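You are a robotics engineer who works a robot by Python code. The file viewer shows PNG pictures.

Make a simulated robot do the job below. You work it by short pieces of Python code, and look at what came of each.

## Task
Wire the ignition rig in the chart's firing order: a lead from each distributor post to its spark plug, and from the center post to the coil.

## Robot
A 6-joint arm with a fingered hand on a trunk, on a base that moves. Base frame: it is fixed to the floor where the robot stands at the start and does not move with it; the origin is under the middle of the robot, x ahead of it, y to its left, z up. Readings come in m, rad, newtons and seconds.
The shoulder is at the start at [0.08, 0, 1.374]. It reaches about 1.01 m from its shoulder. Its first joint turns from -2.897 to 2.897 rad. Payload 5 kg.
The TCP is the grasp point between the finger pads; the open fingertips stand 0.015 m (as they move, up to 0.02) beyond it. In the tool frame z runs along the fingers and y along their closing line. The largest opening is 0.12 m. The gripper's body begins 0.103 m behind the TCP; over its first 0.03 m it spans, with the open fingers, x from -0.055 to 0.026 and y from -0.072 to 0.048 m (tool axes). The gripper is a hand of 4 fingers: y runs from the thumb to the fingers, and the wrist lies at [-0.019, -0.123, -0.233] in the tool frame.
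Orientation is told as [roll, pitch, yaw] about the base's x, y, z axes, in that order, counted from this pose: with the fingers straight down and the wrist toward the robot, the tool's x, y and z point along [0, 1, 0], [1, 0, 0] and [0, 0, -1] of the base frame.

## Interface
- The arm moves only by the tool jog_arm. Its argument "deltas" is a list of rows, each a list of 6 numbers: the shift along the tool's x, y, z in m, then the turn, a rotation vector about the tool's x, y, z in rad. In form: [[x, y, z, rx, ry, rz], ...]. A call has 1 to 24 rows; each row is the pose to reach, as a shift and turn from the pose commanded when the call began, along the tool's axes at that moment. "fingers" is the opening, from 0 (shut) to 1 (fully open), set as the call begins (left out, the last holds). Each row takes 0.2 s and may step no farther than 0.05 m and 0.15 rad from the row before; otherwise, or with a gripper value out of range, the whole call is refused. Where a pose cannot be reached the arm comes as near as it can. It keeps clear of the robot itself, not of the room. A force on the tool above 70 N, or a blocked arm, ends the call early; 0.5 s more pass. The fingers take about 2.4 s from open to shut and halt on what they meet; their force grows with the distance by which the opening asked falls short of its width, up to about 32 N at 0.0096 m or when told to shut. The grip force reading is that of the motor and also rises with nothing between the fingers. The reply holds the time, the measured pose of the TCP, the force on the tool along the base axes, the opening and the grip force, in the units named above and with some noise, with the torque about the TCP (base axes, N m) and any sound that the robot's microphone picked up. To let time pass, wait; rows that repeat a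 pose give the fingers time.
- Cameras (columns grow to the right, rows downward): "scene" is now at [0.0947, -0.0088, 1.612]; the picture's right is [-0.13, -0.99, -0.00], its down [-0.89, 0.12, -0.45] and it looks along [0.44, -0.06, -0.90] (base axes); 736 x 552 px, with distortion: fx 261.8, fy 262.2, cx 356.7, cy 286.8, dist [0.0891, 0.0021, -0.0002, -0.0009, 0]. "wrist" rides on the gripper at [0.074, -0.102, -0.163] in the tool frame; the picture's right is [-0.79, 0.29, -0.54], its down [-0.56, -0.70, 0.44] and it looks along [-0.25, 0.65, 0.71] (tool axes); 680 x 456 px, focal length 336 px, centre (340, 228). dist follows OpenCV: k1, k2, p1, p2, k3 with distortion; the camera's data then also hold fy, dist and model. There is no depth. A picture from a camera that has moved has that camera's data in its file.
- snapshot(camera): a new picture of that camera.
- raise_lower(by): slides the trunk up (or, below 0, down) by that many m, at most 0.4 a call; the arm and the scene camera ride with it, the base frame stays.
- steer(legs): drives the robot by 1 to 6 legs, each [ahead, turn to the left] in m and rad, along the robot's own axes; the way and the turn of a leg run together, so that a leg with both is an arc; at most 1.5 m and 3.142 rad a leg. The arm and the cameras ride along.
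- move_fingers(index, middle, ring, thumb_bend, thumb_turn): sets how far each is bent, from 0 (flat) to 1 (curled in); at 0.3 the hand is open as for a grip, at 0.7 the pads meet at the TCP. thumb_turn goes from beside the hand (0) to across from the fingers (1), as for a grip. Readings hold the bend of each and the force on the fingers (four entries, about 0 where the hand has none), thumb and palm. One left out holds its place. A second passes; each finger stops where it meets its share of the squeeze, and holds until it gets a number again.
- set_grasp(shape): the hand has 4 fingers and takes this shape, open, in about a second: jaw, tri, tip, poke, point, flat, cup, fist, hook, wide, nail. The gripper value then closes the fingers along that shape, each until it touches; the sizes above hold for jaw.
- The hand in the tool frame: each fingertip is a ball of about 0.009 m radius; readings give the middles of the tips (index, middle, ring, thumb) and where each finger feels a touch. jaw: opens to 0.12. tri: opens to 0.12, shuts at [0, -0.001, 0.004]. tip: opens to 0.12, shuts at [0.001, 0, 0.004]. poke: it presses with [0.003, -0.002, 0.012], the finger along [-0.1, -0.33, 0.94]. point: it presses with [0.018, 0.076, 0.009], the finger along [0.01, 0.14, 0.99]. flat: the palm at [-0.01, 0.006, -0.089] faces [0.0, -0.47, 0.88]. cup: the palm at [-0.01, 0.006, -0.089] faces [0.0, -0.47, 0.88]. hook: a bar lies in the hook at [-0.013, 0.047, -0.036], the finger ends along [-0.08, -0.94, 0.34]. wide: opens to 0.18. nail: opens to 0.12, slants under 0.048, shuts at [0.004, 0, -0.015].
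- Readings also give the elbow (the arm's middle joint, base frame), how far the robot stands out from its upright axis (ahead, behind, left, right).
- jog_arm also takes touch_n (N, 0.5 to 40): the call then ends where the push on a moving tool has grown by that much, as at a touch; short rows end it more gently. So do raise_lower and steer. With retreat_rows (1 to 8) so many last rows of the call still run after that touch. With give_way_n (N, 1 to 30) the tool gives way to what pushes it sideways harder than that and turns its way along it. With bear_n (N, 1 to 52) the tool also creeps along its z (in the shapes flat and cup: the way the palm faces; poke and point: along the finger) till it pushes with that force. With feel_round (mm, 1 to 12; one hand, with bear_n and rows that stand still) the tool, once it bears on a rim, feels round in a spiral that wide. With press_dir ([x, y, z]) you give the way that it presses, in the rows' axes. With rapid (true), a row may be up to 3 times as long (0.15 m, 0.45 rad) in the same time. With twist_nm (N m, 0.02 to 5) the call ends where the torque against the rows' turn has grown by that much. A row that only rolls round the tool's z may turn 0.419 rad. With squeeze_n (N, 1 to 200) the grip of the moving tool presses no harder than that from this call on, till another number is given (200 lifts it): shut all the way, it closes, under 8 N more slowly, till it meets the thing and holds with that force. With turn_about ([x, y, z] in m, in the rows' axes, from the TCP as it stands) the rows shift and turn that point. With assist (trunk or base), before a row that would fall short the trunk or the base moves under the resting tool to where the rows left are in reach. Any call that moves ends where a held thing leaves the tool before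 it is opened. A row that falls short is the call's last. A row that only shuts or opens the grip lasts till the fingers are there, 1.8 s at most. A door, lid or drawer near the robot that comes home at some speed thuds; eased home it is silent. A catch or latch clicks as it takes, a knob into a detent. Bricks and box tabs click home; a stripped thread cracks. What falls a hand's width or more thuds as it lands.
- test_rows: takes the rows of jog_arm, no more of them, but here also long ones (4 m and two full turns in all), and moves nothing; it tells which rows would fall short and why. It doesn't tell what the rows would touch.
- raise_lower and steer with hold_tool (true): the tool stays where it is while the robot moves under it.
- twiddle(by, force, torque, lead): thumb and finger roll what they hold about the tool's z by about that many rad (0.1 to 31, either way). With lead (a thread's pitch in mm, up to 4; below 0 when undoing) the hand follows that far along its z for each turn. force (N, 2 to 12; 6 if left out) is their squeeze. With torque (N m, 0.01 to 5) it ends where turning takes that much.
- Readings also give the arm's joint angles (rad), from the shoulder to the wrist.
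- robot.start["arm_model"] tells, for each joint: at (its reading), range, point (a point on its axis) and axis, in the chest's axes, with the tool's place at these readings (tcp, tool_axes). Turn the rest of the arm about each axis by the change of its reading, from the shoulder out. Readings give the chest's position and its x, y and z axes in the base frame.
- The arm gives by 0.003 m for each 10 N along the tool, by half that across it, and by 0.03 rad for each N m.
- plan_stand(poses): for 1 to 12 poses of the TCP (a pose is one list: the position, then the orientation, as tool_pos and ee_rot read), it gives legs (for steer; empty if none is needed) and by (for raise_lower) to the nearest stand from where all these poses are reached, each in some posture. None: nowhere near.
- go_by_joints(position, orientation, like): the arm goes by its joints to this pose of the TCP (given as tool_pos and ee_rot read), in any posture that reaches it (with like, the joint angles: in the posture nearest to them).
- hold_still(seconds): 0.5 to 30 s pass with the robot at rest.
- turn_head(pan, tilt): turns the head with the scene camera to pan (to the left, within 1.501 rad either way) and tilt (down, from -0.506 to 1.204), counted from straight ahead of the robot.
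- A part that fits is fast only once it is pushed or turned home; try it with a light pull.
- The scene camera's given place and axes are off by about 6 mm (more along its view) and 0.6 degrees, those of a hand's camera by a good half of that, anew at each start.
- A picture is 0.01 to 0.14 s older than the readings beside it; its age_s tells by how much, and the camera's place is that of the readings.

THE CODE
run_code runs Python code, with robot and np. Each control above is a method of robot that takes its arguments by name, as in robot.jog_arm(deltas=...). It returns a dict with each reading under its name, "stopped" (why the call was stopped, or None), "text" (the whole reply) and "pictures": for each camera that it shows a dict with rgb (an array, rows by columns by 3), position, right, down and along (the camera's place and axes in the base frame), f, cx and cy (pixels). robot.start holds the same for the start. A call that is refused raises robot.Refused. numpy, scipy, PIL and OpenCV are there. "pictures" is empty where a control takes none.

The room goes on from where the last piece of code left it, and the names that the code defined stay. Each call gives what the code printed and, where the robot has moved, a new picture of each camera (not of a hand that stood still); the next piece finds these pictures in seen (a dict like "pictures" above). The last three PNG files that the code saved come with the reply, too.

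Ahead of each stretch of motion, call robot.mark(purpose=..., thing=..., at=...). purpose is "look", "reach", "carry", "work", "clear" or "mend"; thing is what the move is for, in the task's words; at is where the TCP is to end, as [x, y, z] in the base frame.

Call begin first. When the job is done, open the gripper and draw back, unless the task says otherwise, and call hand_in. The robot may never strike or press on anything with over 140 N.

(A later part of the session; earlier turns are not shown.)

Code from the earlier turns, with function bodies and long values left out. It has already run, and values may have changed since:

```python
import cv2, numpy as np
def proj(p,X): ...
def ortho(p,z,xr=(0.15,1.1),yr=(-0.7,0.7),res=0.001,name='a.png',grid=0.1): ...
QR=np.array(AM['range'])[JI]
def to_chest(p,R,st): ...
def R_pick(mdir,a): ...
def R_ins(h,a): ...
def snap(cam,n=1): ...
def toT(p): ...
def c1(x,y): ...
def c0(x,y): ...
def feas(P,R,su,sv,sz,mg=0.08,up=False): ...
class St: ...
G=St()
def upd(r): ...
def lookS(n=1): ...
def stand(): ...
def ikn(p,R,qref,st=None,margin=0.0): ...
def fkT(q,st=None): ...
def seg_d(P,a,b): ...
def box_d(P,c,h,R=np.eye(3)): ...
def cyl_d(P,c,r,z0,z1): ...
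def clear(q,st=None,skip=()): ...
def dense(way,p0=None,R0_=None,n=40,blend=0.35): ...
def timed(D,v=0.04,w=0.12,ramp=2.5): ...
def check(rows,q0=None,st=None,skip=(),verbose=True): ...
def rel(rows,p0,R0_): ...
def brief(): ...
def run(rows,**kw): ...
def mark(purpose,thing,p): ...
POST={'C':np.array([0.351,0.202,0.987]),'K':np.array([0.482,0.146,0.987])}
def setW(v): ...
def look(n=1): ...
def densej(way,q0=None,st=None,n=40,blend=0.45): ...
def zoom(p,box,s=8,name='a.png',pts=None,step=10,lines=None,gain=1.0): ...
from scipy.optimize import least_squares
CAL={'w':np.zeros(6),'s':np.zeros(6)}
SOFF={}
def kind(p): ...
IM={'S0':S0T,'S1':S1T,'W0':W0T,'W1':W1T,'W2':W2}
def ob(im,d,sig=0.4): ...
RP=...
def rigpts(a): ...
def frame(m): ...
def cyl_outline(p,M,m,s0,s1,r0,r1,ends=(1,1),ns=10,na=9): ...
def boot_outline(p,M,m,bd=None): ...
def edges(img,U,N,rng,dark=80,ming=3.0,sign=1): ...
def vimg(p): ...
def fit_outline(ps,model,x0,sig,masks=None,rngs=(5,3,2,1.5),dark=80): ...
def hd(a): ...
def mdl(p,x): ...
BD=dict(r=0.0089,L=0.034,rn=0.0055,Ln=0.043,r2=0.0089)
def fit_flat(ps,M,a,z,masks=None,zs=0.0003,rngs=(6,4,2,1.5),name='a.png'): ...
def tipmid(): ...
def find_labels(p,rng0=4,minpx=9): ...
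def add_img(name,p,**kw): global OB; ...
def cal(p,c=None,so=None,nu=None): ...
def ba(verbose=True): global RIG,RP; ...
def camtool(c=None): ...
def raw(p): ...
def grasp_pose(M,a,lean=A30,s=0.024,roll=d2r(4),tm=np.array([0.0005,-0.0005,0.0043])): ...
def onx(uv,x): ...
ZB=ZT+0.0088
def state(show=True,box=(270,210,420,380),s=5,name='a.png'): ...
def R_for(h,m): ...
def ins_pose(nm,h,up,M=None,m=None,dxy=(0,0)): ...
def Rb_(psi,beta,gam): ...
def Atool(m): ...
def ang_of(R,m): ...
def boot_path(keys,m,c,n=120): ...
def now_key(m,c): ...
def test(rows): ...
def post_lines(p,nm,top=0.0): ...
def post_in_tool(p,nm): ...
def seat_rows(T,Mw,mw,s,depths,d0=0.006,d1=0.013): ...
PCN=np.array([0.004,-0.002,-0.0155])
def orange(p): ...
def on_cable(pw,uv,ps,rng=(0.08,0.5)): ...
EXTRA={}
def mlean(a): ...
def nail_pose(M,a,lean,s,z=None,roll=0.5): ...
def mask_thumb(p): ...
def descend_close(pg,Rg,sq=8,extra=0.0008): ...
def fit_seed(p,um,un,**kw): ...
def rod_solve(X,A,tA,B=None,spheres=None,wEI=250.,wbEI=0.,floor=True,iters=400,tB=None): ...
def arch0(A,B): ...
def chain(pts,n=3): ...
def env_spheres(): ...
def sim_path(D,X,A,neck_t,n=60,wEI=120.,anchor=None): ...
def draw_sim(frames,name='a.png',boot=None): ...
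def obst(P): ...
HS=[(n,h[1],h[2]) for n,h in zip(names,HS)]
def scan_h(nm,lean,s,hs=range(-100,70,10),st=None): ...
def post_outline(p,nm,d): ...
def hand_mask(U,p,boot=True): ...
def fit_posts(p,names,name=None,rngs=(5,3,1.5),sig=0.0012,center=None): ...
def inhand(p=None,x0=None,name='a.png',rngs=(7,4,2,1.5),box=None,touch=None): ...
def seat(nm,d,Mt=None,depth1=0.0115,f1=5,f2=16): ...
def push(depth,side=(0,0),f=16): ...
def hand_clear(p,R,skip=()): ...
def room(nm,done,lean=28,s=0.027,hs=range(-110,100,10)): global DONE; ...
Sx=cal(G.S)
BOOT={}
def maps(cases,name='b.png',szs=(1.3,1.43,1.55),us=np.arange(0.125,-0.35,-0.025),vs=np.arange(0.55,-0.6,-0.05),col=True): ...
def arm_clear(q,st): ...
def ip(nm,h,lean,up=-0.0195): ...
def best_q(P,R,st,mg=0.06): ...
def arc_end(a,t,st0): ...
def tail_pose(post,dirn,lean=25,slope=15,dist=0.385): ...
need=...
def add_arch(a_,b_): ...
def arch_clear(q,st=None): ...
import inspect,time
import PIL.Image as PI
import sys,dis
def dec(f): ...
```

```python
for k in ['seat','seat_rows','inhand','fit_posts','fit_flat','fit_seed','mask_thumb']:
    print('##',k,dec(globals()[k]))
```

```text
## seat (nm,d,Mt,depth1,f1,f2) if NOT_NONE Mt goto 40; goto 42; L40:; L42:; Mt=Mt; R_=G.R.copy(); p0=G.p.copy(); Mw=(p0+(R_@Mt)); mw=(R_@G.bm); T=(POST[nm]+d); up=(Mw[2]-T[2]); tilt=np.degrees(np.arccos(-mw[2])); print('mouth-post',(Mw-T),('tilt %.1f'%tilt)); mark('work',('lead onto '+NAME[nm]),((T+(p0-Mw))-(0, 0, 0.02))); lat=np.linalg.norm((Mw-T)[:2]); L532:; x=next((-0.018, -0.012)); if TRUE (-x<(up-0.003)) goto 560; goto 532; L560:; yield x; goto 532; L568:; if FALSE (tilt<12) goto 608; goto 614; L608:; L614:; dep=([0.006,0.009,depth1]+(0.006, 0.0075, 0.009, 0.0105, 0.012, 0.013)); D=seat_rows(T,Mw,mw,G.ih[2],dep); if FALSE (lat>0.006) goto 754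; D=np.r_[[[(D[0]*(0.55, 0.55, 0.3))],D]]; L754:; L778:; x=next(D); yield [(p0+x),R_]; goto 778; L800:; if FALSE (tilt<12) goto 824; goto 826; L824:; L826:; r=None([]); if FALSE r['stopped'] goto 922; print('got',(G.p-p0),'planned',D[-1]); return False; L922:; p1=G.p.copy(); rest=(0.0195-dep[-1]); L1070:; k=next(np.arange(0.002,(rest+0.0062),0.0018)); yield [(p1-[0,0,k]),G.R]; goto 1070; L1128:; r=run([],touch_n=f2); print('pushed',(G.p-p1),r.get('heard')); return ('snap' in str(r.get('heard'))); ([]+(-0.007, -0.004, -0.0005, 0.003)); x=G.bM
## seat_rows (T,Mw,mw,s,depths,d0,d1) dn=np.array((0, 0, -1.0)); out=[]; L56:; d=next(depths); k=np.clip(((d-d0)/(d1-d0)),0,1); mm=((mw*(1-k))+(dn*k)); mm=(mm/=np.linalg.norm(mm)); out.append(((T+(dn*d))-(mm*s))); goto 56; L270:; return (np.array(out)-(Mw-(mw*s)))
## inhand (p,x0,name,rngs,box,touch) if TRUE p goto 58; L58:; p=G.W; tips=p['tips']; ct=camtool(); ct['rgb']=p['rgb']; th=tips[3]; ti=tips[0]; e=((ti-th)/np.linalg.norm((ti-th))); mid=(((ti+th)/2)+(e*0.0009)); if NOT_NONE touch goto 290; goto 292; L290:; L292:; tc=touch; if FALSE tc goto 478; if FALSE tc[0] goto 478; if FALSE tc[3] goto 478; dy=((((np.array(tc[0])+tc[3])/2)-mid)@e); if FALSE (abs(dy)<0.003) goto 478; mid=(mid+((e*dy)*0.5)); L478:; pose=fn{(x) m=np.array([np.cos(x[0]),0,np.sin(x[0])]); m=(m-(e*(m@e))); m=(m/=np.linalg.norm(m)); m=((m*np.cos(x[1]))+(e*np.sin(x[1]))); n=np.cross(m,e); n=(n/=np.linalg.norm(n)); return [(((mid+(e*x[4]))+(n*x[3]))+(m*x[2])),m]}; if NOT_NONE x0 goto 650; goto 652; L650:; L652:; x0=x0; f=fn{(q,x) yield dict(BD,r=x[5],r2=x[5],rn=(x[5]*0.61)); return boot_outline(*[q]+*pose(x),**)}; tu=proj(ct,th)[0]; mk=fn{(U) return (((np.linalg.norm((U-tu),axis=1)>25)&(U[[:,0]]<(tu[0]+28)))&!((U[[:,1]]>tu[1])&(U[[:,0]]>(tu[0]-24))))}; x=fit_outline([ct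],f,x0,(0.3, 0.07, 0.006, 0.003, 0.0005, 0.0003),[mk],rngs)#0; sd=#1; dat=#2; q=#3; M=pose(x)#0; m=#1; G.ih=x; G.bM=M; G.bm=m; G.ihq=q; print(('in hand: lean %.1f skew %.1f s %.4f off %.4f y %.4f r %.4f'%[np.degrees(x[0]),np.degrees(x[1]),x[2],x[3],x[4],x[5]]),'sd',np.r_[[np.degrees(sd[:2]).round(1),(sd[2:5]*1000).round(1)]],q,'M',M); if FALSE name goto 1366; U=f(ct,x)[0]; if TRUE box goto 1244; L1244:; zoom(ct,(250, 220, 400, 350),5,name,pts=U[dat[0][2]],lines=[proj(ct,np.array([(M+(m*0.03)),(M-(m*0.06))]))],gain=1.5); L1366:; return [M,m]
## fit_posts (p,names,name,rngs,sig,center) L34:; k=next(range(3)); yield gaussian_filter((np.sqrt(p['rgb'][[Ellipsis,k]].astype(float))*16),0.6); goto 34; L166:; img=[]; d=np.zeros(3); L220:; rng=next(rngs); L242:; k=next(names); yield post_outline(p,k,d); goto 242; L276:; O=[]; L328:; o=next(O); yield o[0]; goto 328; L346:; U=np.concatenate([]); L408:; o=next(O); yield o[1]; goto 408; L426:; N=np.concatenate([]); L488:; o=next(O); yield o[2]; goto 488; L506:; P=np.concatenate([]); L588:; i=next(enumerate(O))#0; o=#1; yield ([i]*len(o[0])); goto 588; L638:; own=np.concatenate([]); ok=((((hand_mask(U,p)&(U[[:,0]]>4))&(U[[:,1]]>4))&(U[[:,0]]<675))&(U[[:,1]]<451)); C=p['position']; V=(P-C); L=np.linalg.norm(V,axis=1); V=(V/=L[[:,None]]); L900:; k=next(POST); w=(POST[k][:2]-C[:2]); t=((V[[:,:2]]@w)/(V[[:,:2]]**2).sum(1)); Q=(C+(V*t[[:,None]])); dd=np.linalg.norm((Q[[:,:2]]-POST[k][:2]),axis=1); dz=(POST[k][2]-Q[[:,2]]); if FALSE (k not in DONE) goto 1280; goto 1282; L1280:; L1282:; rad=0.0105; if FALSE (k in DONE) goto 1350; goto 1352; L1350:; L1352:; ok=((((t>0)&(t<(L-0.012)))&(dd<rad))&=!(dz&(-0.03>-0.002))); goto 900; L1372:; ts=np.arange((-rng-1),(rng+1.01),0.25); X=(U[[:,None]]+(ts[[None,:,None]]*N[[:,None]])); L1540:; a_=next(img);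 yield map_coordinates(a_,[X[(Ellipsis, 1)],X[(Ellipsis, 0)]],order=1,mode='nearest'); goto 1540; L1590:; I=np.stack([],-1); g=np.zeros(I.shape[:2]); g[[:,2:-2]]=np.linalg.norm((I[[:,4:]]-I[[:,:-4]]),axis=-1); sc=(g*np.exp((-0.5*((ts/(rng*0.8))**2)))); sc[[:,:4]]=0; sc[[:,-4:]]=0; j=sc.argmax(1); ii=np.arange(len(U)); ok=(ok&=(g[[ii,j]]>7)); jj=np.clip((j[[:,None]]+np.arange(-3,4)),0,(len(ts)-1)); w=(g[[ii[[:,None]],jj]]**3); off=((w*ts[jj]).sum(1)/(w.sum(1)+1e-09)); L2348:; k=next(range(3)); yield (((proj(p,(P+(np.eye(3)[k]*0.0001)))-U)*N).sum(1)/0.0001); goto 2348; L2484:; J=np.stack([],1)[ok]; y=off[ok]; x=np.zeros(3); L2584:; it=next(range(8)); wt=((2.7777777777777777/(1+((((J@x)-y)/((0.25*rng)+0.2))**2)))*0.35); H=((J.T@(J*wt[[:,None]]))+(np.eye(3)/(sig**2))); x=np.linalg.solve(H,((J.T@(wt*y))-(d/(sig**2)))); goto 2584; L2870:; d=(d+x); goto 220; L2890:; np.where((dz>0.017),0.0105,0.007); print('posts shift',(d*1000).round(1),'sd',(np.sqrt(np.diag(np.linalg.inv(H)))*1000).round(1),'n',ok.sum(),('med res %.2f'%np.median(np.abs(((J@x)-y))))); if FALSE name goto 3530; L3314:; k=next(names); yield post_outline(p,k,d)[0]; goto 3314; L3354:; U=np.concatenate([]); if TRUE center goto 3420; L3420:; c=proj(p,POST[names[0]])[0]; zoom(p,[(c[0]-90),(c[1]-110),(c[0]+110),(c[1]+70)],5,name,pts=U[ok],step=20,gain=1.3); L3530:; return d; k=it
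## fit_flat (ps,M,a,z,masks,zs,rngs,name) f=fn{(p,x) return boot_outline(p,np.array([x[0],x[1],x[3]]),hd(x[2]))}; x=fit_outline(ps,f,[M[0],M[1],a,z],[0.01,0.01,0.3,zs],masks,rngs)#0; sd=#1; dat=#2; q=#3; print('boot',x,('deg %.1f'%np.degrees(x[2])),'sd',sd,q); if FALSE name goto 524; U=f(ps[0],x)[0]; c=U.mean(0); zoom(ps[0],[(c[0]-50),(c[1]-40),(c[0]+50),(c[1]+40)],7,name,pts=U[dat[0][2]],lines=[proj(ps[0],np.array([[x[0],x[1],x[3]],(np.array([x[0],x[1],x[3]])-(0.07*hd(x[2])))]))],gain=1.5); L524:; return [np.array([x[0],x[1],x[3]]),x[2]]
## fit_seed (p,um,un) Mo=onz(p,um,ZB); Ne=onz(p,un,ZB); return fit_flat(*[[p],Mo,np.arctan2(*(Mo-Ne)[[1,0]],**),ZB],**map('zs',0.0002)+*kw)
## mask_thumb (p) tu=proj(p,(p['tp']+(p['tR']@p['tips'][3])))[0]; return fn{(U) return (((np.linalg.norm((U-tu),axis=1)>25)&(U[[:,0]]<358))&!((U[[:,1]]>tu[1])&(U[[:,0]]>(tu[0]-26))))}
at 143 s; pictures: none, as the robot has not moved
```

```python
for k in ['dense','clear','hand_clear','arm_clear','arch_clear','add_arch','obst','_ob','ikn','fkT','best_q','tail_pose','Rb_','Atool','now_key','boot_path','stand']:
    print('##',k,dec(globals()[k]))
```

```text
## dense (way,p0,R0_,n,blend) if NOT_NONE p0 goto 40; goto 90; L40:; L90:; L106:; w=next(way); yield np.array(w[0],float); goto 106; L174:; ps=([np.array(p0,float)]+[]); if NOT_NONE R0_ goto 224; goto 226; L224:; L226:; Rs=[R0_]; L234:; w=next(way); if NOT_NONE w[1] goto 282; goto 290; L282:; L290:; None(Rs[-1]); goto 234; L304:; lerp=fn{(A,B,t) return [((A[0]*(1-t))+(B[0]*t)),(A[1]@rv((logR((A[1].T@B[1]))*t)))]}; K=list(zip(ps,Rs)); out=[]; cur=K[0]; L408:; i=next(range(1,len(K))); if TRUE (i==(len(K)-1)) goto 464; if FALSE (blend==0) goto 580; L464:; L522:; t=next(np.linspace(0,1,n)); yield lerp(cur,K[i],t); goto 522; L554:; out=(out+=[]);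 cur=K[i]; goto 408; L580:; l0=(np.linalg.norm((K[i][0]-K[(i-1)][0]))+1e-06); l1=(np.linalg.norm((K[(i+1)][0]-K[i][0]))+1e-06); b=(blend*min(l0,l1)); A=lerp(K[(i-1)],K[i],(1-(b/l0))); B=lerp(K[i],K[(i+1)],(b/l1)); L950:; t=next(np.linspace(0,1,n)); yield lerp(cur,A,t); goto 950; L978:; out=(out+=[]); L1056:; t=next(np.linspace(0,1,(n//2))); yield lerp(lerp(A,K[i],t),lerp(K[i],B,t),t); goto 1056; L1124:; out=(out+=[]); cur=B; goto 408; L1148:; return out; w=G.p
## clear (q,st,skip) p=fkT(q,st)#0; R=#1; pts=#2; L52:; h=next(HS); yield h[0]; goto 52; L70:; N=[]; L100:; h=next(HS); yield (p+(R@np.array(h[1]))); goto 100; L168:; P=[]; L198:; h=next(HS); yield h[2]; goto 198; L216:; rad=[]; L270:; t=next(np.linspace(0,1,6)); N.append('fore'); P.append(((pts[2]*(1-t))+(pts[4]*t))); rad.append((0.075-(0.02*t))); goto 270; L430:; L438:; t=next((0.5, 0.7, 0.85)); N.append('upper'); P.append(((pts[1]*(1-t))+(pts[2]*t))); rad.append(0.07); goto 438; L586:; P=np.array(P); rad=np.array(rad); best=(9, '', ''); L728:; k=next(obst(P).items())#0; d=#1; if FALSE (k in skip) goto 752; goto 728; L752:; d=(d-rad); i=d.argmin(); if TRUE (d[i]<best[0]) goto 816; goto 728; L816:; best=[round(float(d[i]),3),N[i],k]; goto 728; L876:; return best; h=?
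## hand_clear (p,R,skip) P=(p+(HP@R.T)); best=(9,); L100:; k=next(obst(P).items())#0; d=#1; if FALSE (k in skip) goto 124; goto 100; L124:; d=(d-HR); i=d.argmin(); if TRUE (d[i]<best[0]) goto 198; goto 100; L198:; best=[round(float(d[i]),4),names[i],k]; goto 100; L268:; return best
## arm_clear (q,st) p=fkT(q,st)#0; R=#1; pts=#2; t=np.linspace(0,1,7)[[:,None]]; P=((pts[2]*(1-t))+(pts[4]*t)); rad=np.array((0.065, 0.055, 0.05, 0.05, 0.05, 0.055, 0.06)); d=np.minimum.reduce([box_d(P,(0.497, -0.325, 0.952),(0.008, 0.215, 0.153),CHR),cyl_d(P,POST['C'],0.06,ZT,1.03),cyl_d(P,POST['K'],0.03,ZT,1.01),box_d(P,[0.492,-0.055,ZT],(0.35, 0.635, 0.02)),box_d(P,[0.35,0.209,ZT],(0.14, 0.18, 0.12))]); return (d-rad).min()
## arch_clear (q,st) p=fkT(q,st)#0; R=#1; pts=#2; t=np.linspace(0,1,7)[[:,None]]; P=np.r_[[(p+(HP@R.T)),((pts[2]*(1-t))+(pts[4]*t)),((pts[2]*0.8)+((pts[1]*0.2)*np.ones((1, 3))))]]; rad=np.r_[[HR,(0.065, 0.055, 0.05, 0.05, 0.05, 0.055, 0.06),0.06]]; L392:; k=next(ARCH.items())#0; X=#1; MAP_ADD; goto 392; L580:; round(float((np.linalg.norm((P[[:,None]]-X[None]),axis=2)-rad[[:,None]]).min()),3); X=map(); k=it; return k; k=?
## add_arch (a_,b_) A=(POST[a_]+(0, 0, 0.0225)); B=(POST[b_]+(0, 0, 0.0225)); t=np.linspace(0,1,(NS+1))[[:,None]]; X=((((((1-t)**3)*A)+(((3*t)*((1-t)**2))*(A+(0, 0, 0.25))))+((((3*t)*t)*(1-t))*(B+(0, 0, 0.2))))+((t**3)*B)); ARCH[(a_+b_)]=rod_solve(X,A,UP,B,wEI=120,iters=2000); return ARCH[(a_+b_)]
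## obst (P) o=map(('table', 'table2', 'wall', 'chart', 'foot', 'board', 'cap', 'coil', 'can', 'railL', 'railR'):box_d(P,[0.492,-0.055,(ZT-0.03)],(0.35, 0.635, 0.03)),box_d(P,[0.492,1.3,(ZT-0.03)],(0.35, 0.6, 0.03)),(0.885-P[[:,0]]),box_d(P,(0.497, -0.325, 0.952),(0.008, 0.215, 0.153),Ry(np.arctan2(0.147,0.265))),box_d(P,[0.52,-0.325,ZT],(0.1, 0.215, 0.004)),box_d(P,[(RP['u0']+0.01),RP['v0'],(ZT+0.004)],(0.168, 0.228, 0.005)),cyl_d(P,POST['C'],0.066,ZT,(RP['zd']-0.033)),cyl_d(P,POST['K'],0.028,ZT,(POST['K'][2]-0.034)),(seg_d(P,(0.245, 0.209, 0.88),(0.27, 0.209, 0.88))-0.024),box_d(P,[RP['u0'],(RP['v0']+RP['hw']),(ZT+0.02)],(0.137, 0.018, 0.02)),box_d(P,[RP['u0'],(RP['v0']-RP['hw']),(ZT+0.02)],(0.137, 0.018, 0.02))); L718:; k=next(POST.items())#0; c=#1; if FALSE (k in DONE) goto 880; o[k]=np.minimum(cyl_d(P,c,0.009,ZT,(c[2]+0.014)),(seg_d(P,c,(c+(0, 0, 0.035)))-0.005)); goto 718; L880:; o[k]=np.minimum(np.minimum(cyl_d(P,c,0.0033,ZT,c[2]),cyl_d(P,c,0.0058,ZT,(c[2]-0.009))),cyl_d(P,c,0.009,ZT,(c[2]-0.019))); goto 718; L1098:; L1142:; k=next(EXTRA.items())#0; a_=#1#0; b_=#1; r_=#2; o[k]=(seg_d(P,a_,b_)-r_); goto 1142; L1198:; return o
## _ob (P) o=map(('table', 'table2', 'wall', 'chart', 'cap', 'coil', 'railL', 'railR'):box_d(P,[0.492,-0.052,(ZT-0.03)],(0.35, 0.63, 0.03)),box_d(P,[0.492,1.3,(ZT-0.03)],(0.35, 0.6, 0.03)),(0.885-P[[:,0]]),box_d(P,(0.487, -0.337, 0.952),(0.003, 0.215, 0.153),Ry(np.arctan2(0.15,0.265))),cyl_d(P,POST['C'],0.064,ZT,(POST['C'][2]-0.028)),cyl_d(P,POST['K'],0.028,ZT,(POST['K'][2]-0.028)),box_d(P,[RP['u0'],(RP['v0']+RP['hw']),(ZT+0.019)],(0.14, 0.018, 0.019)),box_d(P,[RP['u0'],(RP['v0']-RP['hw']),(ZT+0.019)],(0.14, 0.018, 0.019))); L578:; k=next(POST.items())#0; c=#1; if FALSE (k in DONE) goto 656; goto 696; L656:; L696:; o[k]=cyl_d(P,c,0.006,ZT,c[2]);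 goto 578; L706:; cyl_d(P,c,0.01,ZT,(c[2]+0.04)); return o
## ikn (p,R,qref,st,margin) if TRUE st goto 40; L40:; st=stand(); yield margin; s=ik_all(*to_chest(np.array(p,float),R,st),**); if TRUE s goto 152; return None; L152:; return min(s,key=fn{(q) return np.abs((q-qref)).sum()})
## fkT (q,st) if TRUE st goto 38; L38:; st=stand(); p=fk(q)#0; R=#1; pts=#2; _=#3; Rb=Rz(st[2]); o=np.array([st[0],st[1],st[3]]); return [((Rb@p)+o),(Rb@R),((pts@Rb.T)+o)]
## best_q (P,R,st,mg) yield mg; L58:; q=next(ik_all(*to_chest(P,R,st),**)); if TRUE (abs(q[0])<2.2) goto 104; goto 58; L104:; if TRUE (q[2]>0.35) goto 126; goto 58; L126:; if TRUE (q[4]<0) goto 148; goto 58; L148:; yield q; goto 58; L156:; Q=[]; if FALSE Q goto 188; return Q[0]; L188:; return None; q=?
## tail_pose (post,dirn,lean,slope,dist) Mo=np.r_[[(POST[post][:2]+(hd(d2r(dirn))[:2]*dist)),ZB]]; R=(Rb_(d2r(dirn),d2r(slope),0)@Atool(mlean(d2r(lean))).T); return [(Mo-(R@(PCN+(mlean(d2r(lean))*0.026)))),R]
## Rb_ (psi,beta,gam) m=((hd(psi)*np.cos(beta))+np.array([0,0,-np.sin(beta)])); f0=((-hd(psi)*np.sin(beta))+np.array([0,0,-np.cos(beta)])); f=(rv((-m*gam))@f0); return np.array([m,f,np.cross(f,m)]).T
## Atool (m) m=(m/np.linalg.norm(m)); f=(np.array((0, 0, 1.0))-(m*m[2])); f=(f/=np.linalg.norm(f)); return np.array([m,f,np.cross(f,m)]).T
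## now_key (m,c) return ([(G.p+(G.R@c))]+tuple(ang_of(G.R,m)))
## boot_path (keys,m,c,n) L46:; k=next(keys); yield np.r_[[k[0],k[1:]]]; goto 46; L110:; K=np.array([],float); L250:; x=next(np.diff(K,axis=0)); yield max((np.linalg.norm(x[:3])/0.04),(np.linalg.norm(x[3:])/0.12),0.001); goto 250; L426:; d=np.r_[[0,np.cumsum([])]]; X=PchipInterpolator(d,K)(np.linspace(0,d[-1],n)); A=Atool(m); out=[]; L562:; x=next(X); R=(Rb_(*x[3:],**)@A.T); out.append([(x[:3]-(R@c)),R]); goto 562; L672:; return out; k=?
## stand () return [G.cp[0],G.cp[1],np.arctan2(G.cR[(1, 0)],G.cR[(0, 0)]),G.cp[2]]
at 143 s; pictures: none, as the robot has not moved
```

```python
print(dec(ortho)[:900])
print([ (k,globals()[k].get('t'),globals()[k].get('sid')) for k in ['S0T','S1T','Sb','S12','Sx']])
ortho(cal(Sx),ZB,xr=(0.1,0.9),yr=(-0.75,0.62),res=0.001,name='a.png')
ortho(cal(G.S),ZB,xr=(0.1,0.9),yr=(-0.75,0.62),res=0.001,name='b.png')
PI.fromarray(Sx['rgb']).resize((1472,1104),PI.BICUBIC).save('c.png')
print(HS); print(PCN,BD,QR,EXTRA,SOFF)
```

```text
(p,z,xr,yr,res,name,grid) xs=np.arange(xr[1],xr[0],-res); ys=np.arange(yr[1],yr[0],-res); X=np.meshgrid(xs,ys,indexing='ij')#0; Y=#1; P=np.stack([X.ravel(),Y.ravel(),np.full(X.size,z)],1); K=Kof(p)#0; d=#1; Xc=((P-p['position'])@Rc(p)); n=(Xc[[:,:2]]/Xc[[:,2:]]); r2=(n**2).sum(1); k=((1+(d[0]*r2))+(d[1]*(r2**2))); xd=(((n[[:,0]]*k)+(((2*d[2])*n[[:,0]])*n[[:,1]]))+(d[3]*(r2+(2*(n[[:,0]]**2))))); yd=(((n[[:,1]]*k)+(d[2]*(r2+(2*(n[[:,1]]**2)))))+(((2*d[3])*n[[:,0]])*n[[:,1]])); u=((K[(0, 0)]*xd)+K[(0, 2)]); v=((K[(1, 1)]*yd)+K[(1, 2)]); u[(Xc[[:,2]]<=0.01)]=-10; img=cv2.remap(p['rgb'],u.reshape(X.shape).astype('f4'),v.reshape(X.shape).astype('f4'),cv2.INTER_CUBIC); im=Image.fromarray(img); D=ImageDraw.Draw(im,'RGBA'); if FALSE grid goto 1724; L1328:; x=next(np.arange((np.ceil((xr[0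]/grid))*grid),xr[1],grid)); r=((xr[1]-x)/res); D.line([[0,r],[im.width,r]],fill=(255, 255, 0, 70)); D.text([2,
[('S0T', None, 0), ('S1T', None, 1), ('Sb', None, None), ('S12', None, None), ('Sx', None, None)]
[('idx', (np.float64(0.005), np.float64(0.012), np.float64(-0.0145)), np.float64(0.009)), ('idx', (np.float64(0.006), np.float64(0.018), np.float64(-0.018333333333333333)), np.float64(0.0095)), ('idx', (np.float64(0.007), np.float64(0.024), np.float64(-0.022166666666666668)), np.float64(0.01)), ('idx', (np.float64(0.008), np.float64(0.03), np.float64(-0.026)), np.float64(0.0105)), ('idx', (np.float64(0.009), np.float64(0.034333333333333334), np.float64(-0.034666666666666665)), np.float64(0.010666666666666666)), ('idx', (np.float64(0.01), np.float64(0.03866666666666666), np.float64(-0.043333333333333335)), np.float64(0.010833333333333334)), ('idx', (np.float64(0.011), np.float64(0.043), np.float64(-0.052)), np.float64(0.011)), ('idx', (np.float64(0.012666666666666666), np.float64(0.04066666666666666), np.float64(-0.063)), np.float64(0.011666666666666665)), ('idx', (np.float64(0.014333333333333333), np.float64(0.03833333333333333), np.float64(-0.07400000000000001)), np.float64(0.012333333333333333)), ('idx', (np.float64(0.016), np.float64(0.036), np.float64(-0.085)), np.float64(0.013)), ('thumb', (np.float64(0.003), np.float64(-0.018), np.float64(-0.0165)), np.float64(0.0105)), ('thumb', (np.float64(0.003), np.float64(-0.025333333333333333), np.float64(-0.020999999999999998)), np.float64(0.011000000000000001)), ('thumb', (np.float64(0.003), np.float64(-0.03266666666666666), np.float64(-0.0255)), np.float64(0.0115)), ('thumb', (np.float64(0.003), np.float64(-0.04), np.float64(-0.03)), np.float64(0.012)), ('thumb', (np.float64(0.0033333333333333335), np.float64(-0.043333333333333335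), np.float64(-0.041666666666666664)), np.float64(0.013333333333333334)), ('thumb', (np.float64(0.0036666666666666666), np.float64(-0.04666666666666667), np.float64(-0.05333333333333333)), np.float64(0.014666666666666666)), ('thumb', (np.float64(0.004), np.float64(-0.05), np.float64(-0.065)), np.float64(0.016)), ('thumb', (np.float64(0.004), np.float64(-0.045000000000000005), np.float64(-0.08)), np.float64(0.017333333333333333)), ('thumb', (np.float64(0.004), np.float64(-0.04000000000000001), np.float64(-0.095)), np.float64(0.018666666666666668)), ('thumb', (np.float64(0.004), np.float64(-0.035), np.float64(-0.11)), np.float64(0.02)), ('mid', (np.float64(-0.012), np.float64(-0.003), np.float64(-0.068)), np.float64(0.009)), ('mid', (np.float64(-0.012), np.float64(-0.0015), np.float64(-0.0575)), np.float64(0.00975)), ('mid', (np.float64(-0.012), np.float64(0.0), np.float64(-0.047)), np.float64(0.0105)), ('mid', (np.float64(-0.012), np.float64(0.015), np.float64(-0.045)), np.float64(0.01075)), ('mid', (np.float64(-0.012), np.float64(0.03), np.float64(-0.043)), np.float64(0.011)), ('mid', (np.float64(-0.011), np.float64(0.033), np.float64(-0.064)), np.float64(0.0115)), ('mid', (np.float64(-0.01), np.float64(0.036), np.float64(-0.085)), np.float64(0.012)), ('ring', (np.float64(-0.033), np.float64(-0.005), np.float64(-0.077)), np.float64(0.009)), ('ring', (np.float64(-0.0335), np.float64(-0.0025), np.float64(-0.0655)), np.float64(0.00975)), ('ring', (np.float64(-0.034), np.float64(0.0), np.float64(-0.054)), np.float64(0.0105)), ('ring', (np.float64(-0.034), np.float64(0.014), np.float64(-0.051000000000000004)), np.float64(0.01075)), ('ring', (np.float64(-0.034), np.float64(0.028), np.float64(-0.048)), np.float64(0.011)), ('ring', (np.float64(-0.035), np.float64(0.031), np.float64(-0.068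)), np.float64(0.0115)), ('ring', (np.float64(-0.036), np.float64(0.034), np.float64(-0.088)), np.float64(0.012)), ('palm', (np.float64(0.008), np.float64(0.02), np.float64(-0.098)), np.float64(0.019)), ('palm', (np.float64(0.006666666666666667), np.float64(0.003333333333333334), np.float64(-0.107)), np.float64(0.02)), ('palm', (np.float64(0.005333333333333334), np.float64(-0.013333333333333332), np.float64(-0.116)), np.float64(0.020999999999999998)), ('palm', (np.float64(0.004), np.float64(-0.03), np.float64(-0.125)), np.float64(0.022)), ('palm', (np.float64(-0.038), np.float64(0.02), np.float64(-0.098)), np.float64(0.02)), ('palm', (np.float64(-0.03733333333333333), np.float64(0.003333333333333334), np.float64(-0.107)), np.float64(0.021333333333333333)), ('palm', (np.float64(-0.03666666666666667), np.float64(-0.013333333333333332), np.float64(-0.116)), np.float64(0.02266666666666667)), ('palm', (np.float64(-0.036), np.float64(-0.03), np.float64(-0.125)), np.float64(0.024)), ('flange', (np.float64(-0.019505488342033632), np.float64(-0.05670005472566557), np.float64(-0.14514621890266238)), np.float64(0.035)), ('flange', (np.float64(-0.019505488342033632), np.float64(-0.07475405472566557), np.float64(-0.16910421890266236)), np.float64(0.04)), ('flange', (np.float64(-0.019505488342033632), np.float64(-0.09280805472566557), np.float64(-0.19306221890266237)), np.float64(0.045)), ('flange', (np.float64(-0.019505488342033632), np.float64(-0.10785305472566557), np.float64(-0.21302721890266235)), np.float64(0.0525)), ('flange', (np.float64(-0.019505488342033632), np.float64(-0.12289805472566558), np.float64(-0.23299221890266236)), np.float64(0.06)), ('cam', (np.float64(0.077), np.float64(-0.108), np.float64(-0.17)), np.float64(0.017)), ('cam', (np.float64(0.06275), np.float64(-0.101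), np.float64(-0.17)), np.float64(0.014750000000000001)), ('cam', (np.float64(0.0485), np.float64(-0.094), np.float64(-0.17)), np.float64(0.0125)), ('cam', (np.float64(0.03425), np.float64(-0.087), np.float64(-0.17)), np.float64(0.01025)), ('cam', (np.float64(0.02), np.float64(-0.08), np.float64(-0.17)), np.float64(0.008))]
[ 0.004  -0.002  -0.0155] {'r': 0.0088, 'L': 0.033, 'rn': 0.0054, 'Ln': 0.0425, 'r2': 0.0088} [[-2.8623  2.8623]
 [-0.22    2.1642]
 [ 0.0349  2.5656]
 [-2.8623  2.8623]
 [-2.0071  2.0071]
 [-3.002   3.002 ]] {} {0: array([-0.    ,  0.0004, -0.0004]), 1: array([0., 0., 0.])}
at 143 s; pictures: a.png, b.png, c.png
```

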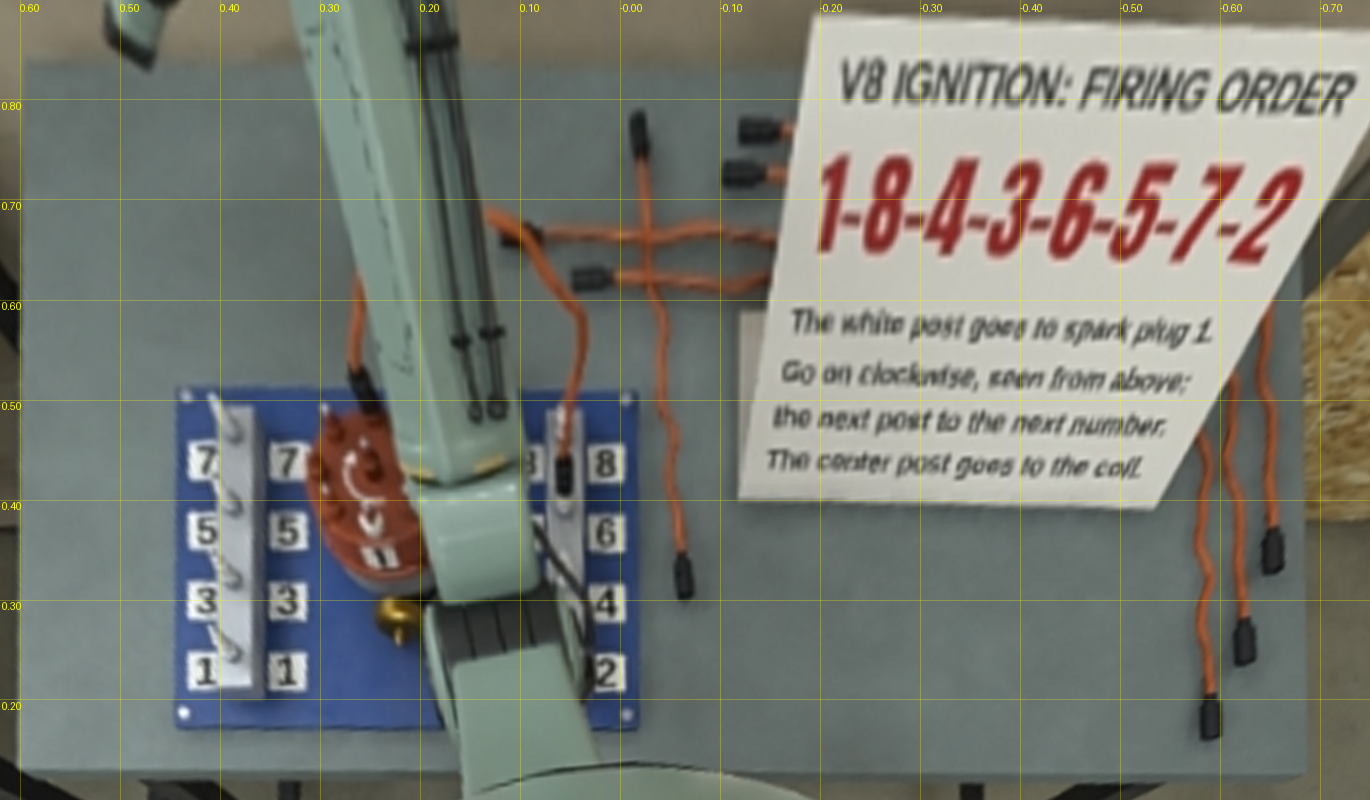

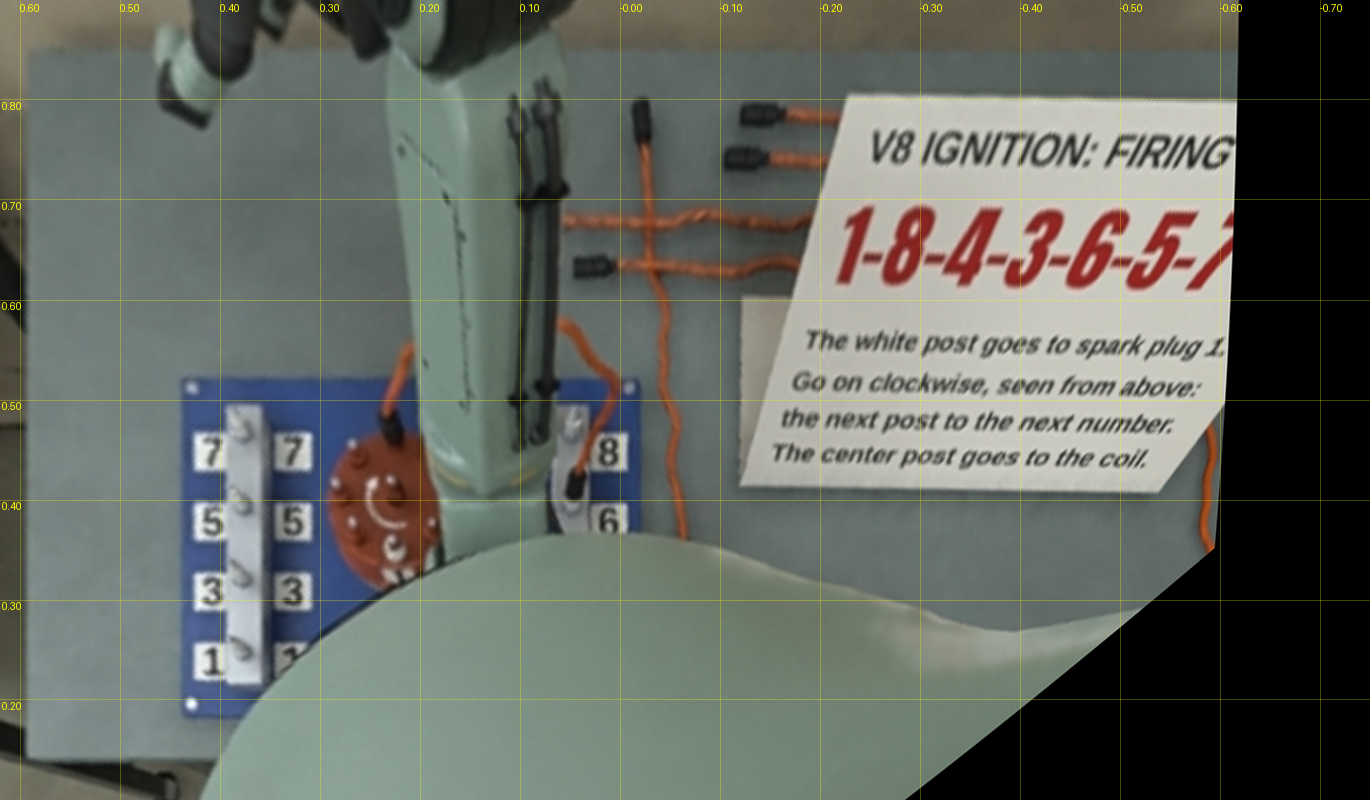

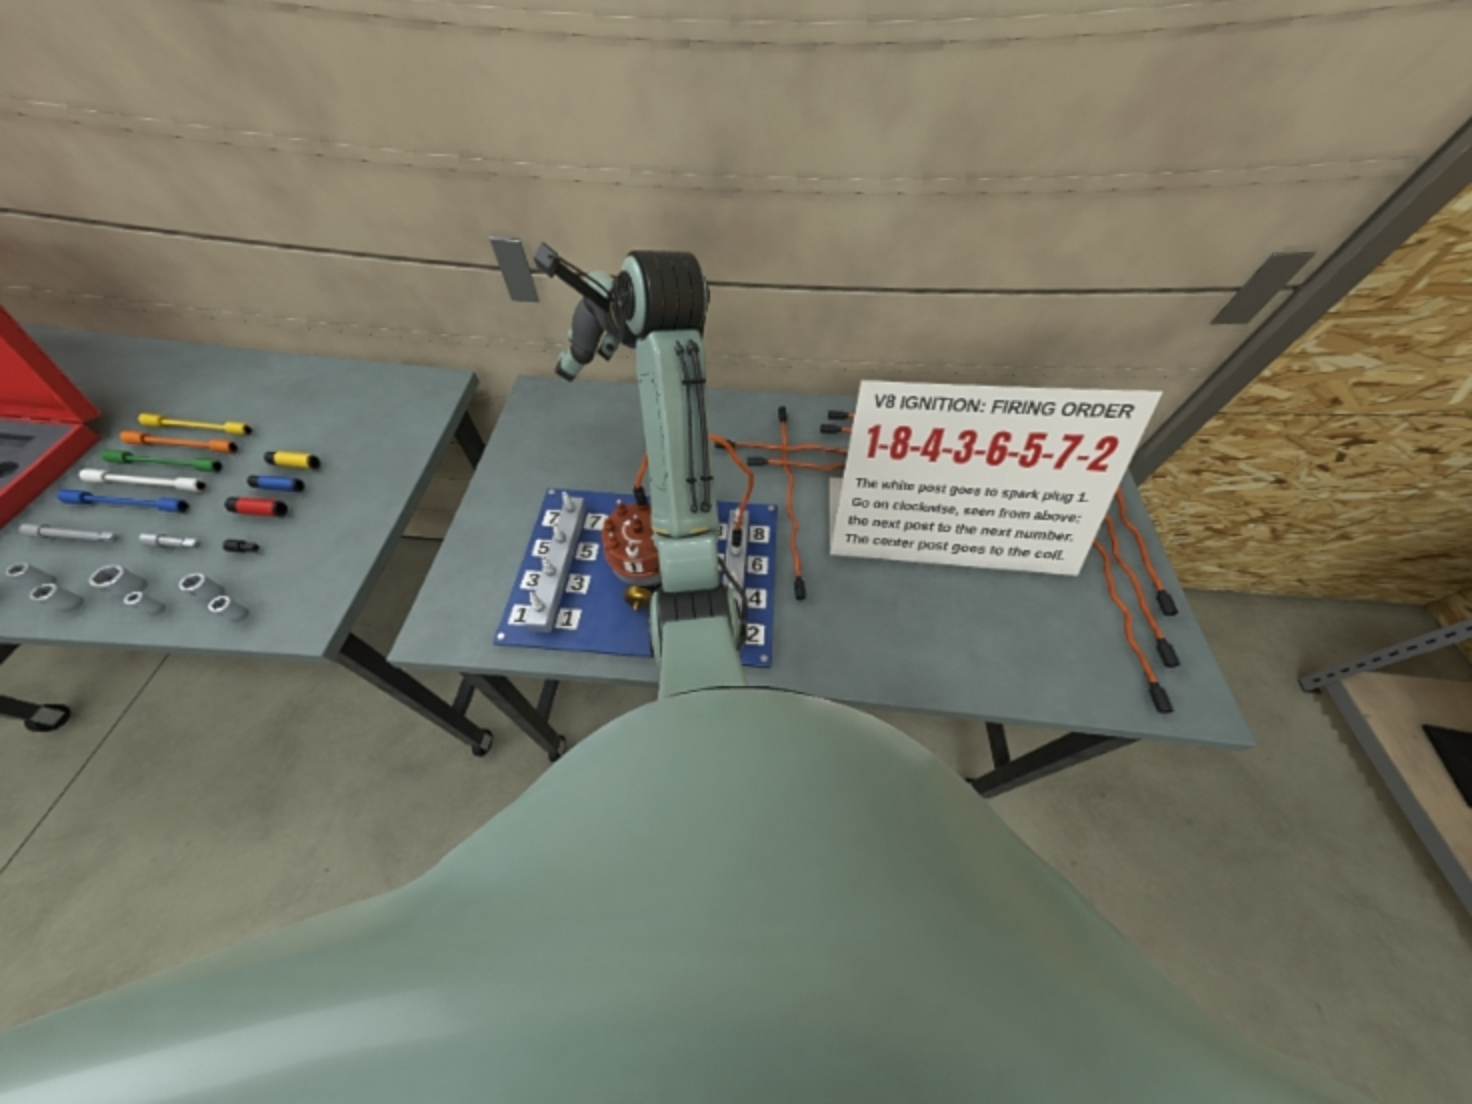

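```python
for k in ['find_labels','add_img','ob','lookS','setW','zoom']:
    print('##',k,dec(globals()[k]))
print(IM.keys(),CAL,RP,G.S.keys())
lookS(4)
zoom(G.S,(450,265,590,385),9,'a.png')
```

```text
## find_labels (p,rng0,minpx) pc=cal(p); img=gaussian_filter(p['rgb'][(Ellipsis, 0)].astype(float),0.5); rgb=p['rgb'].astype(float); out=map(); L172:; n=next(range(1,9)); L184:; s=next('LR'); L254:; j=next(range(4)); yield RIG[('%d%s%d'%[n,s,j])]; goto 254; L292:; X=np.array([]); if FALSE (((X-pc['position'])@pc['along']).min()<0.05) goto 376; goto 184; L376:; q=proj(pc,X); if FALSE (np.abs((q-[340,228])).max()>500) goto 490; goto 184; L490:; lines=None; L502:; rng=next([rng0,1.5]); lines=[]; c=q.mean(0); L568:; j=next(range(4)); b=q[((j+1)%4)]; a=q[j]; L=np.linalg.norm((b-a)); t=((b-a)/L); nn=np.array([t[1],-t[0]]); nn=(nn*=np.sign(((a-c)@nn))); U=(a+(np.linspace(0.12,0.88,12)[[:,None]]*(b-a))); N=np.tile(nn,(12, 1)); E=edges(-img,U,N,rng,dark=-80,ming=12)#0; ok=#1; L1026:; k=next(range(3)); yield map_coordinates(rgb[[Ellipsis,k]],[(E+(2.2*N))[[:,1]],(E+(2.2*N))[[:,0]]],order=1,mode='nearest'); goto 1026; L1126:; o=np.array([]).T; ok=(ok&=(o[[:,2]]>((1.3*o[[:,0]])+5))); if TRUE (ok.sum()<8) goto 1272; if FALSE (L<minpx) goto 1312; L1272:; lines.append(None); goto 568; L1312:; P=E[ok]; m=P.mean(0); d=np.linalg.svd((P-m))[2][0]; e=np.abs(((P-m)@np.array([d[1],-d[0]]))); if FALSE (e.max()<0.45) goto 1652; if FALSE (abs((d@t))>0.99) goto 1652; goto 1654; L1652:; L1654:; None([m,d]); goto 568; L1670:; got=map(); L1700:; j=next(range(4)); B=lines[j]; A=lines[(j-1)]; if NONE A goto 1740; if NOT_NONE B goto 1744; L1740:; goto 1700; L1744:; k=np.linalg.solve(np.array([A[1],-B[1]]).T,(B[0]-A[0])); got[j]=(A[0]+(k[0]*A[1])); goto 1700; L1946:; if TRUE got goto 1968; goto 2208; L1968:;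 L2012:; j=next(got); yield (got[j]-q[j]); goto 2012; L2042:; sh=np.mean([],0); L2124:; j=next(range(4)); yield got.get(j,(q[j]+sh)); goto 2124; L2180:; q=np.array([]); goto 502; L2204:; L2208:; L2240:; j=next(got.items())#0; uv=#1; out[('%d%s%d'%[n,s,j])]=uv; goto 2240; L2276:; goto 184; L2286:; goto 172; L2296:; return out; j=?
## add_img (name,p) p.setdefault('sid',G.sid); IM[name]=p; d=find_labels(*[p],**kw); L130:; o=next(OB); if FALSE (o[0]==name) goto 210; if FALSE o[1][0].isdigit() goto 210; goto 130; L210:; yield o; goto 130; L218:; OB=[]; ob(name,d,0.25); L310:; k=next(d); SET_ADD; goto 310; L328:; k=[]; None(name); return d; o=?
## ob (im,d,sig) L34:; k=next(d.items())#0; uv=#1; OB.append([im,k,np.array(uv,float),sig]); goto 34; L144:; return None
## lookS (n) ims=[]; L28:; i=next(range(n)); r=robot.snapshot(camera='scene'); P=toT(r['pictures']['scene']); ims.append(P['rgb'].astype(float)); goto 28; L186:; P['rgb']=np.mean(ims,0).round().astype('u1'); G.S=P; return P
## setW (v) P=toT(v); P['tips']=G.tips; G.R=(Rc(P)@CAM_R.T); G.p=(P['position']-(G.R@CAM_P)); P['tp']=G.p.copy(); P['tR']=G.R.copy(); G.W=P; return None
## zoom (p,box,s,name,pts,step,lines,gain) if FALSE isinstance(p,dict) goto 58; goto 60; L58:; L60:; a=p; if FALSE (gain!=1) goto 132; a=(255*((a/255.0)**(1/gain))).astype('u1'); L132:; box=tuple(fn{(.0) L10:; b=next(.0); yield int(round(b)); int(round(b)); goto 10; L64:; return None}(box)); im=Image.fromarray(a).crop(box); im=im.resize([int((im.width*s)),int((im.height*s))],Image.BICUBIC); D=ImageDraw.Draw(im,'RGBA'); f=fn{(x,y) return [(((x-box[0])+0.5)*s),(((y-box[1])+0.5)*s)]}; L506:; x=next(range((-(-box[0]//step)*step),box[2],step)); X=f(x,0)[0]; D.line([[X,0],[X,8]],fill=(255, 255, 0)); D.text([(X-8),9],str(x),fill=(255, 255, 0)); goto 506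; L642:; L700:; y=next(range((-(-box[1]//step)*step),box[3],step)); Y=f(0,y)[1]; D.line([[0,Y],[8,Y]],fill=(255, 255, 0)); D.text([10,(Y-5)],str(y),fill=(255, 255, 0)); goto 700; L836:; if NONE pts goto 850; goto 852; L850:; L852:; L854:; q=next([]); X=f(*q[:2],**)#0; Y=#1; D.line([[(X-5),Y],[(X+5),Y]],fill=(0, 255, 0)); D.line([[X,(Y-5)],[X,(Y+5)]],fill=(0, 255, 0)); goto 854; L992:; if TRUE lines goto 1016; L1016:; L1018:; L=next([]); L1060:; q=next(L); yield f(*q,**); goto 1060; L1080:; D.line([],fill=(0, 255, 255, 200)); goto 1018; L1100:; if FALSE name goto 1152; im.save(name); L1152:; return im; q=pts
dict_keys(['S0', 'S1', 'W0', 'W1', 'W2', 'W3', 'W4', 'W5', 'W7', 'W8', 'W10', 'W11', 'W12', 'W13']) {'w': array([ 0.0037,  0.0015,  0.006 , -0.0019,  0.0044,  0.0024]), 's': array([ 0.0024, -0.0006, -0.0109, -0.01  , -0.007 ,  0.0047])} {'u0': np.float64(0.342627588651602), 'v0': np.float64(0.20865661789231937), 'yaw': np.float64(-0.0008977375014914176), 'zl': np.float64(0.8292526498883903), 'hw': np.float64(0.15769434412161948), 'du': np.float64(0.06996796691887158), 'zp': np.float64(0.9082799927220294), 'lo': np.float64(0.040003689020576265), 'lu': np.float64(0.0006305500828408), 'ls': np.float64(0.0181891567079419), 'cu': np.float64(0.0001133495510205137), 'cv': np.float64(-0.0006837601382719871), 'rr': np.float64(0.045750623628020376), 'ph': np.float64(-0.0011491579832859807), 'zd': np.float64(0.9849638984213712), 'zc': np.float64(0.9914701946724795), 'ku': np.float64(0.13864616637107247), 'kv': np.float64(-0.05486682929978423), 'zk': np.float64(0.9804725035132396), 'bu': np.float64(0.1577643005982), 'bv': np.float64(0.21780465426167903), 'bo': np.float64(0.010048140737258229), 'zb': np.float64(0.8334266870601598)} dict_keys(['position', 'right', 'down', 'along',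 'f', 'cx', 'cy', 'fy', 'dist', 'model', 'age_s', 'rgb'])
at 143 s; pictures: a.png
```

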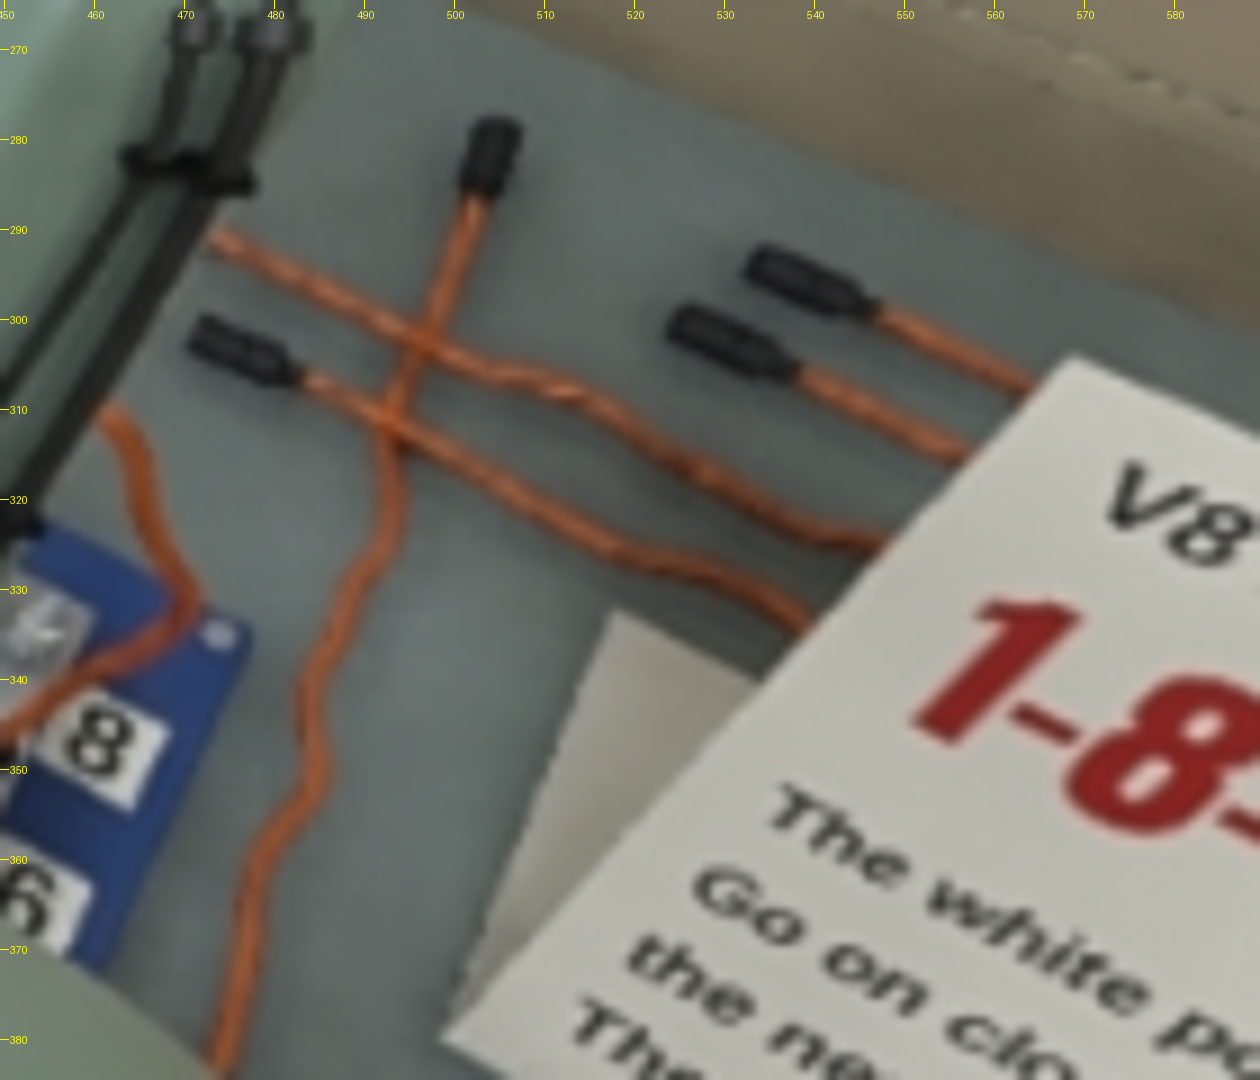

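```python
def stand_off(p,rng0=3):
    d=find_labels(p,rng0=rng0,minpx=7)
    ks=list(d); X=np.array([RIG[k] for k in ks]); U=np.array([d[k] for k in ks])
    f=lambda so:(proj(cal(p,so=so),X)-U).ravel()
    s=least_squares(f,np.zeros(3),loss='soft_l1',f_scale=0.3,x_scale=0.001)
    print(len(ks),sorted(set(k[:2] for k in ks)),'so',s.x.round(4),'rms0',np.sqrt((f(np.zeros(3))**2).mean()).round(2),'rms',np.sqrt((s.fun**2).mean()).round(2))
    return s.x
so=stand_off(G.S)
pc=cal(G.S)
zoom(G.S,(300,260,490,390),7,'a.png',pts=proj(pc,np.array(list(POST.values())+[RIG[k] for k in RIG if k[0].isdigit() and len(k)==3])))
```

```text
16 ['1L', '3L', '3R', '5L', '5R', '6R', '7L', '7R', '8R'] so [-0.0001 -0.0009 -0.0003] rms0 0.3 rms 0.24
at 143 s; pictures: a.png
```

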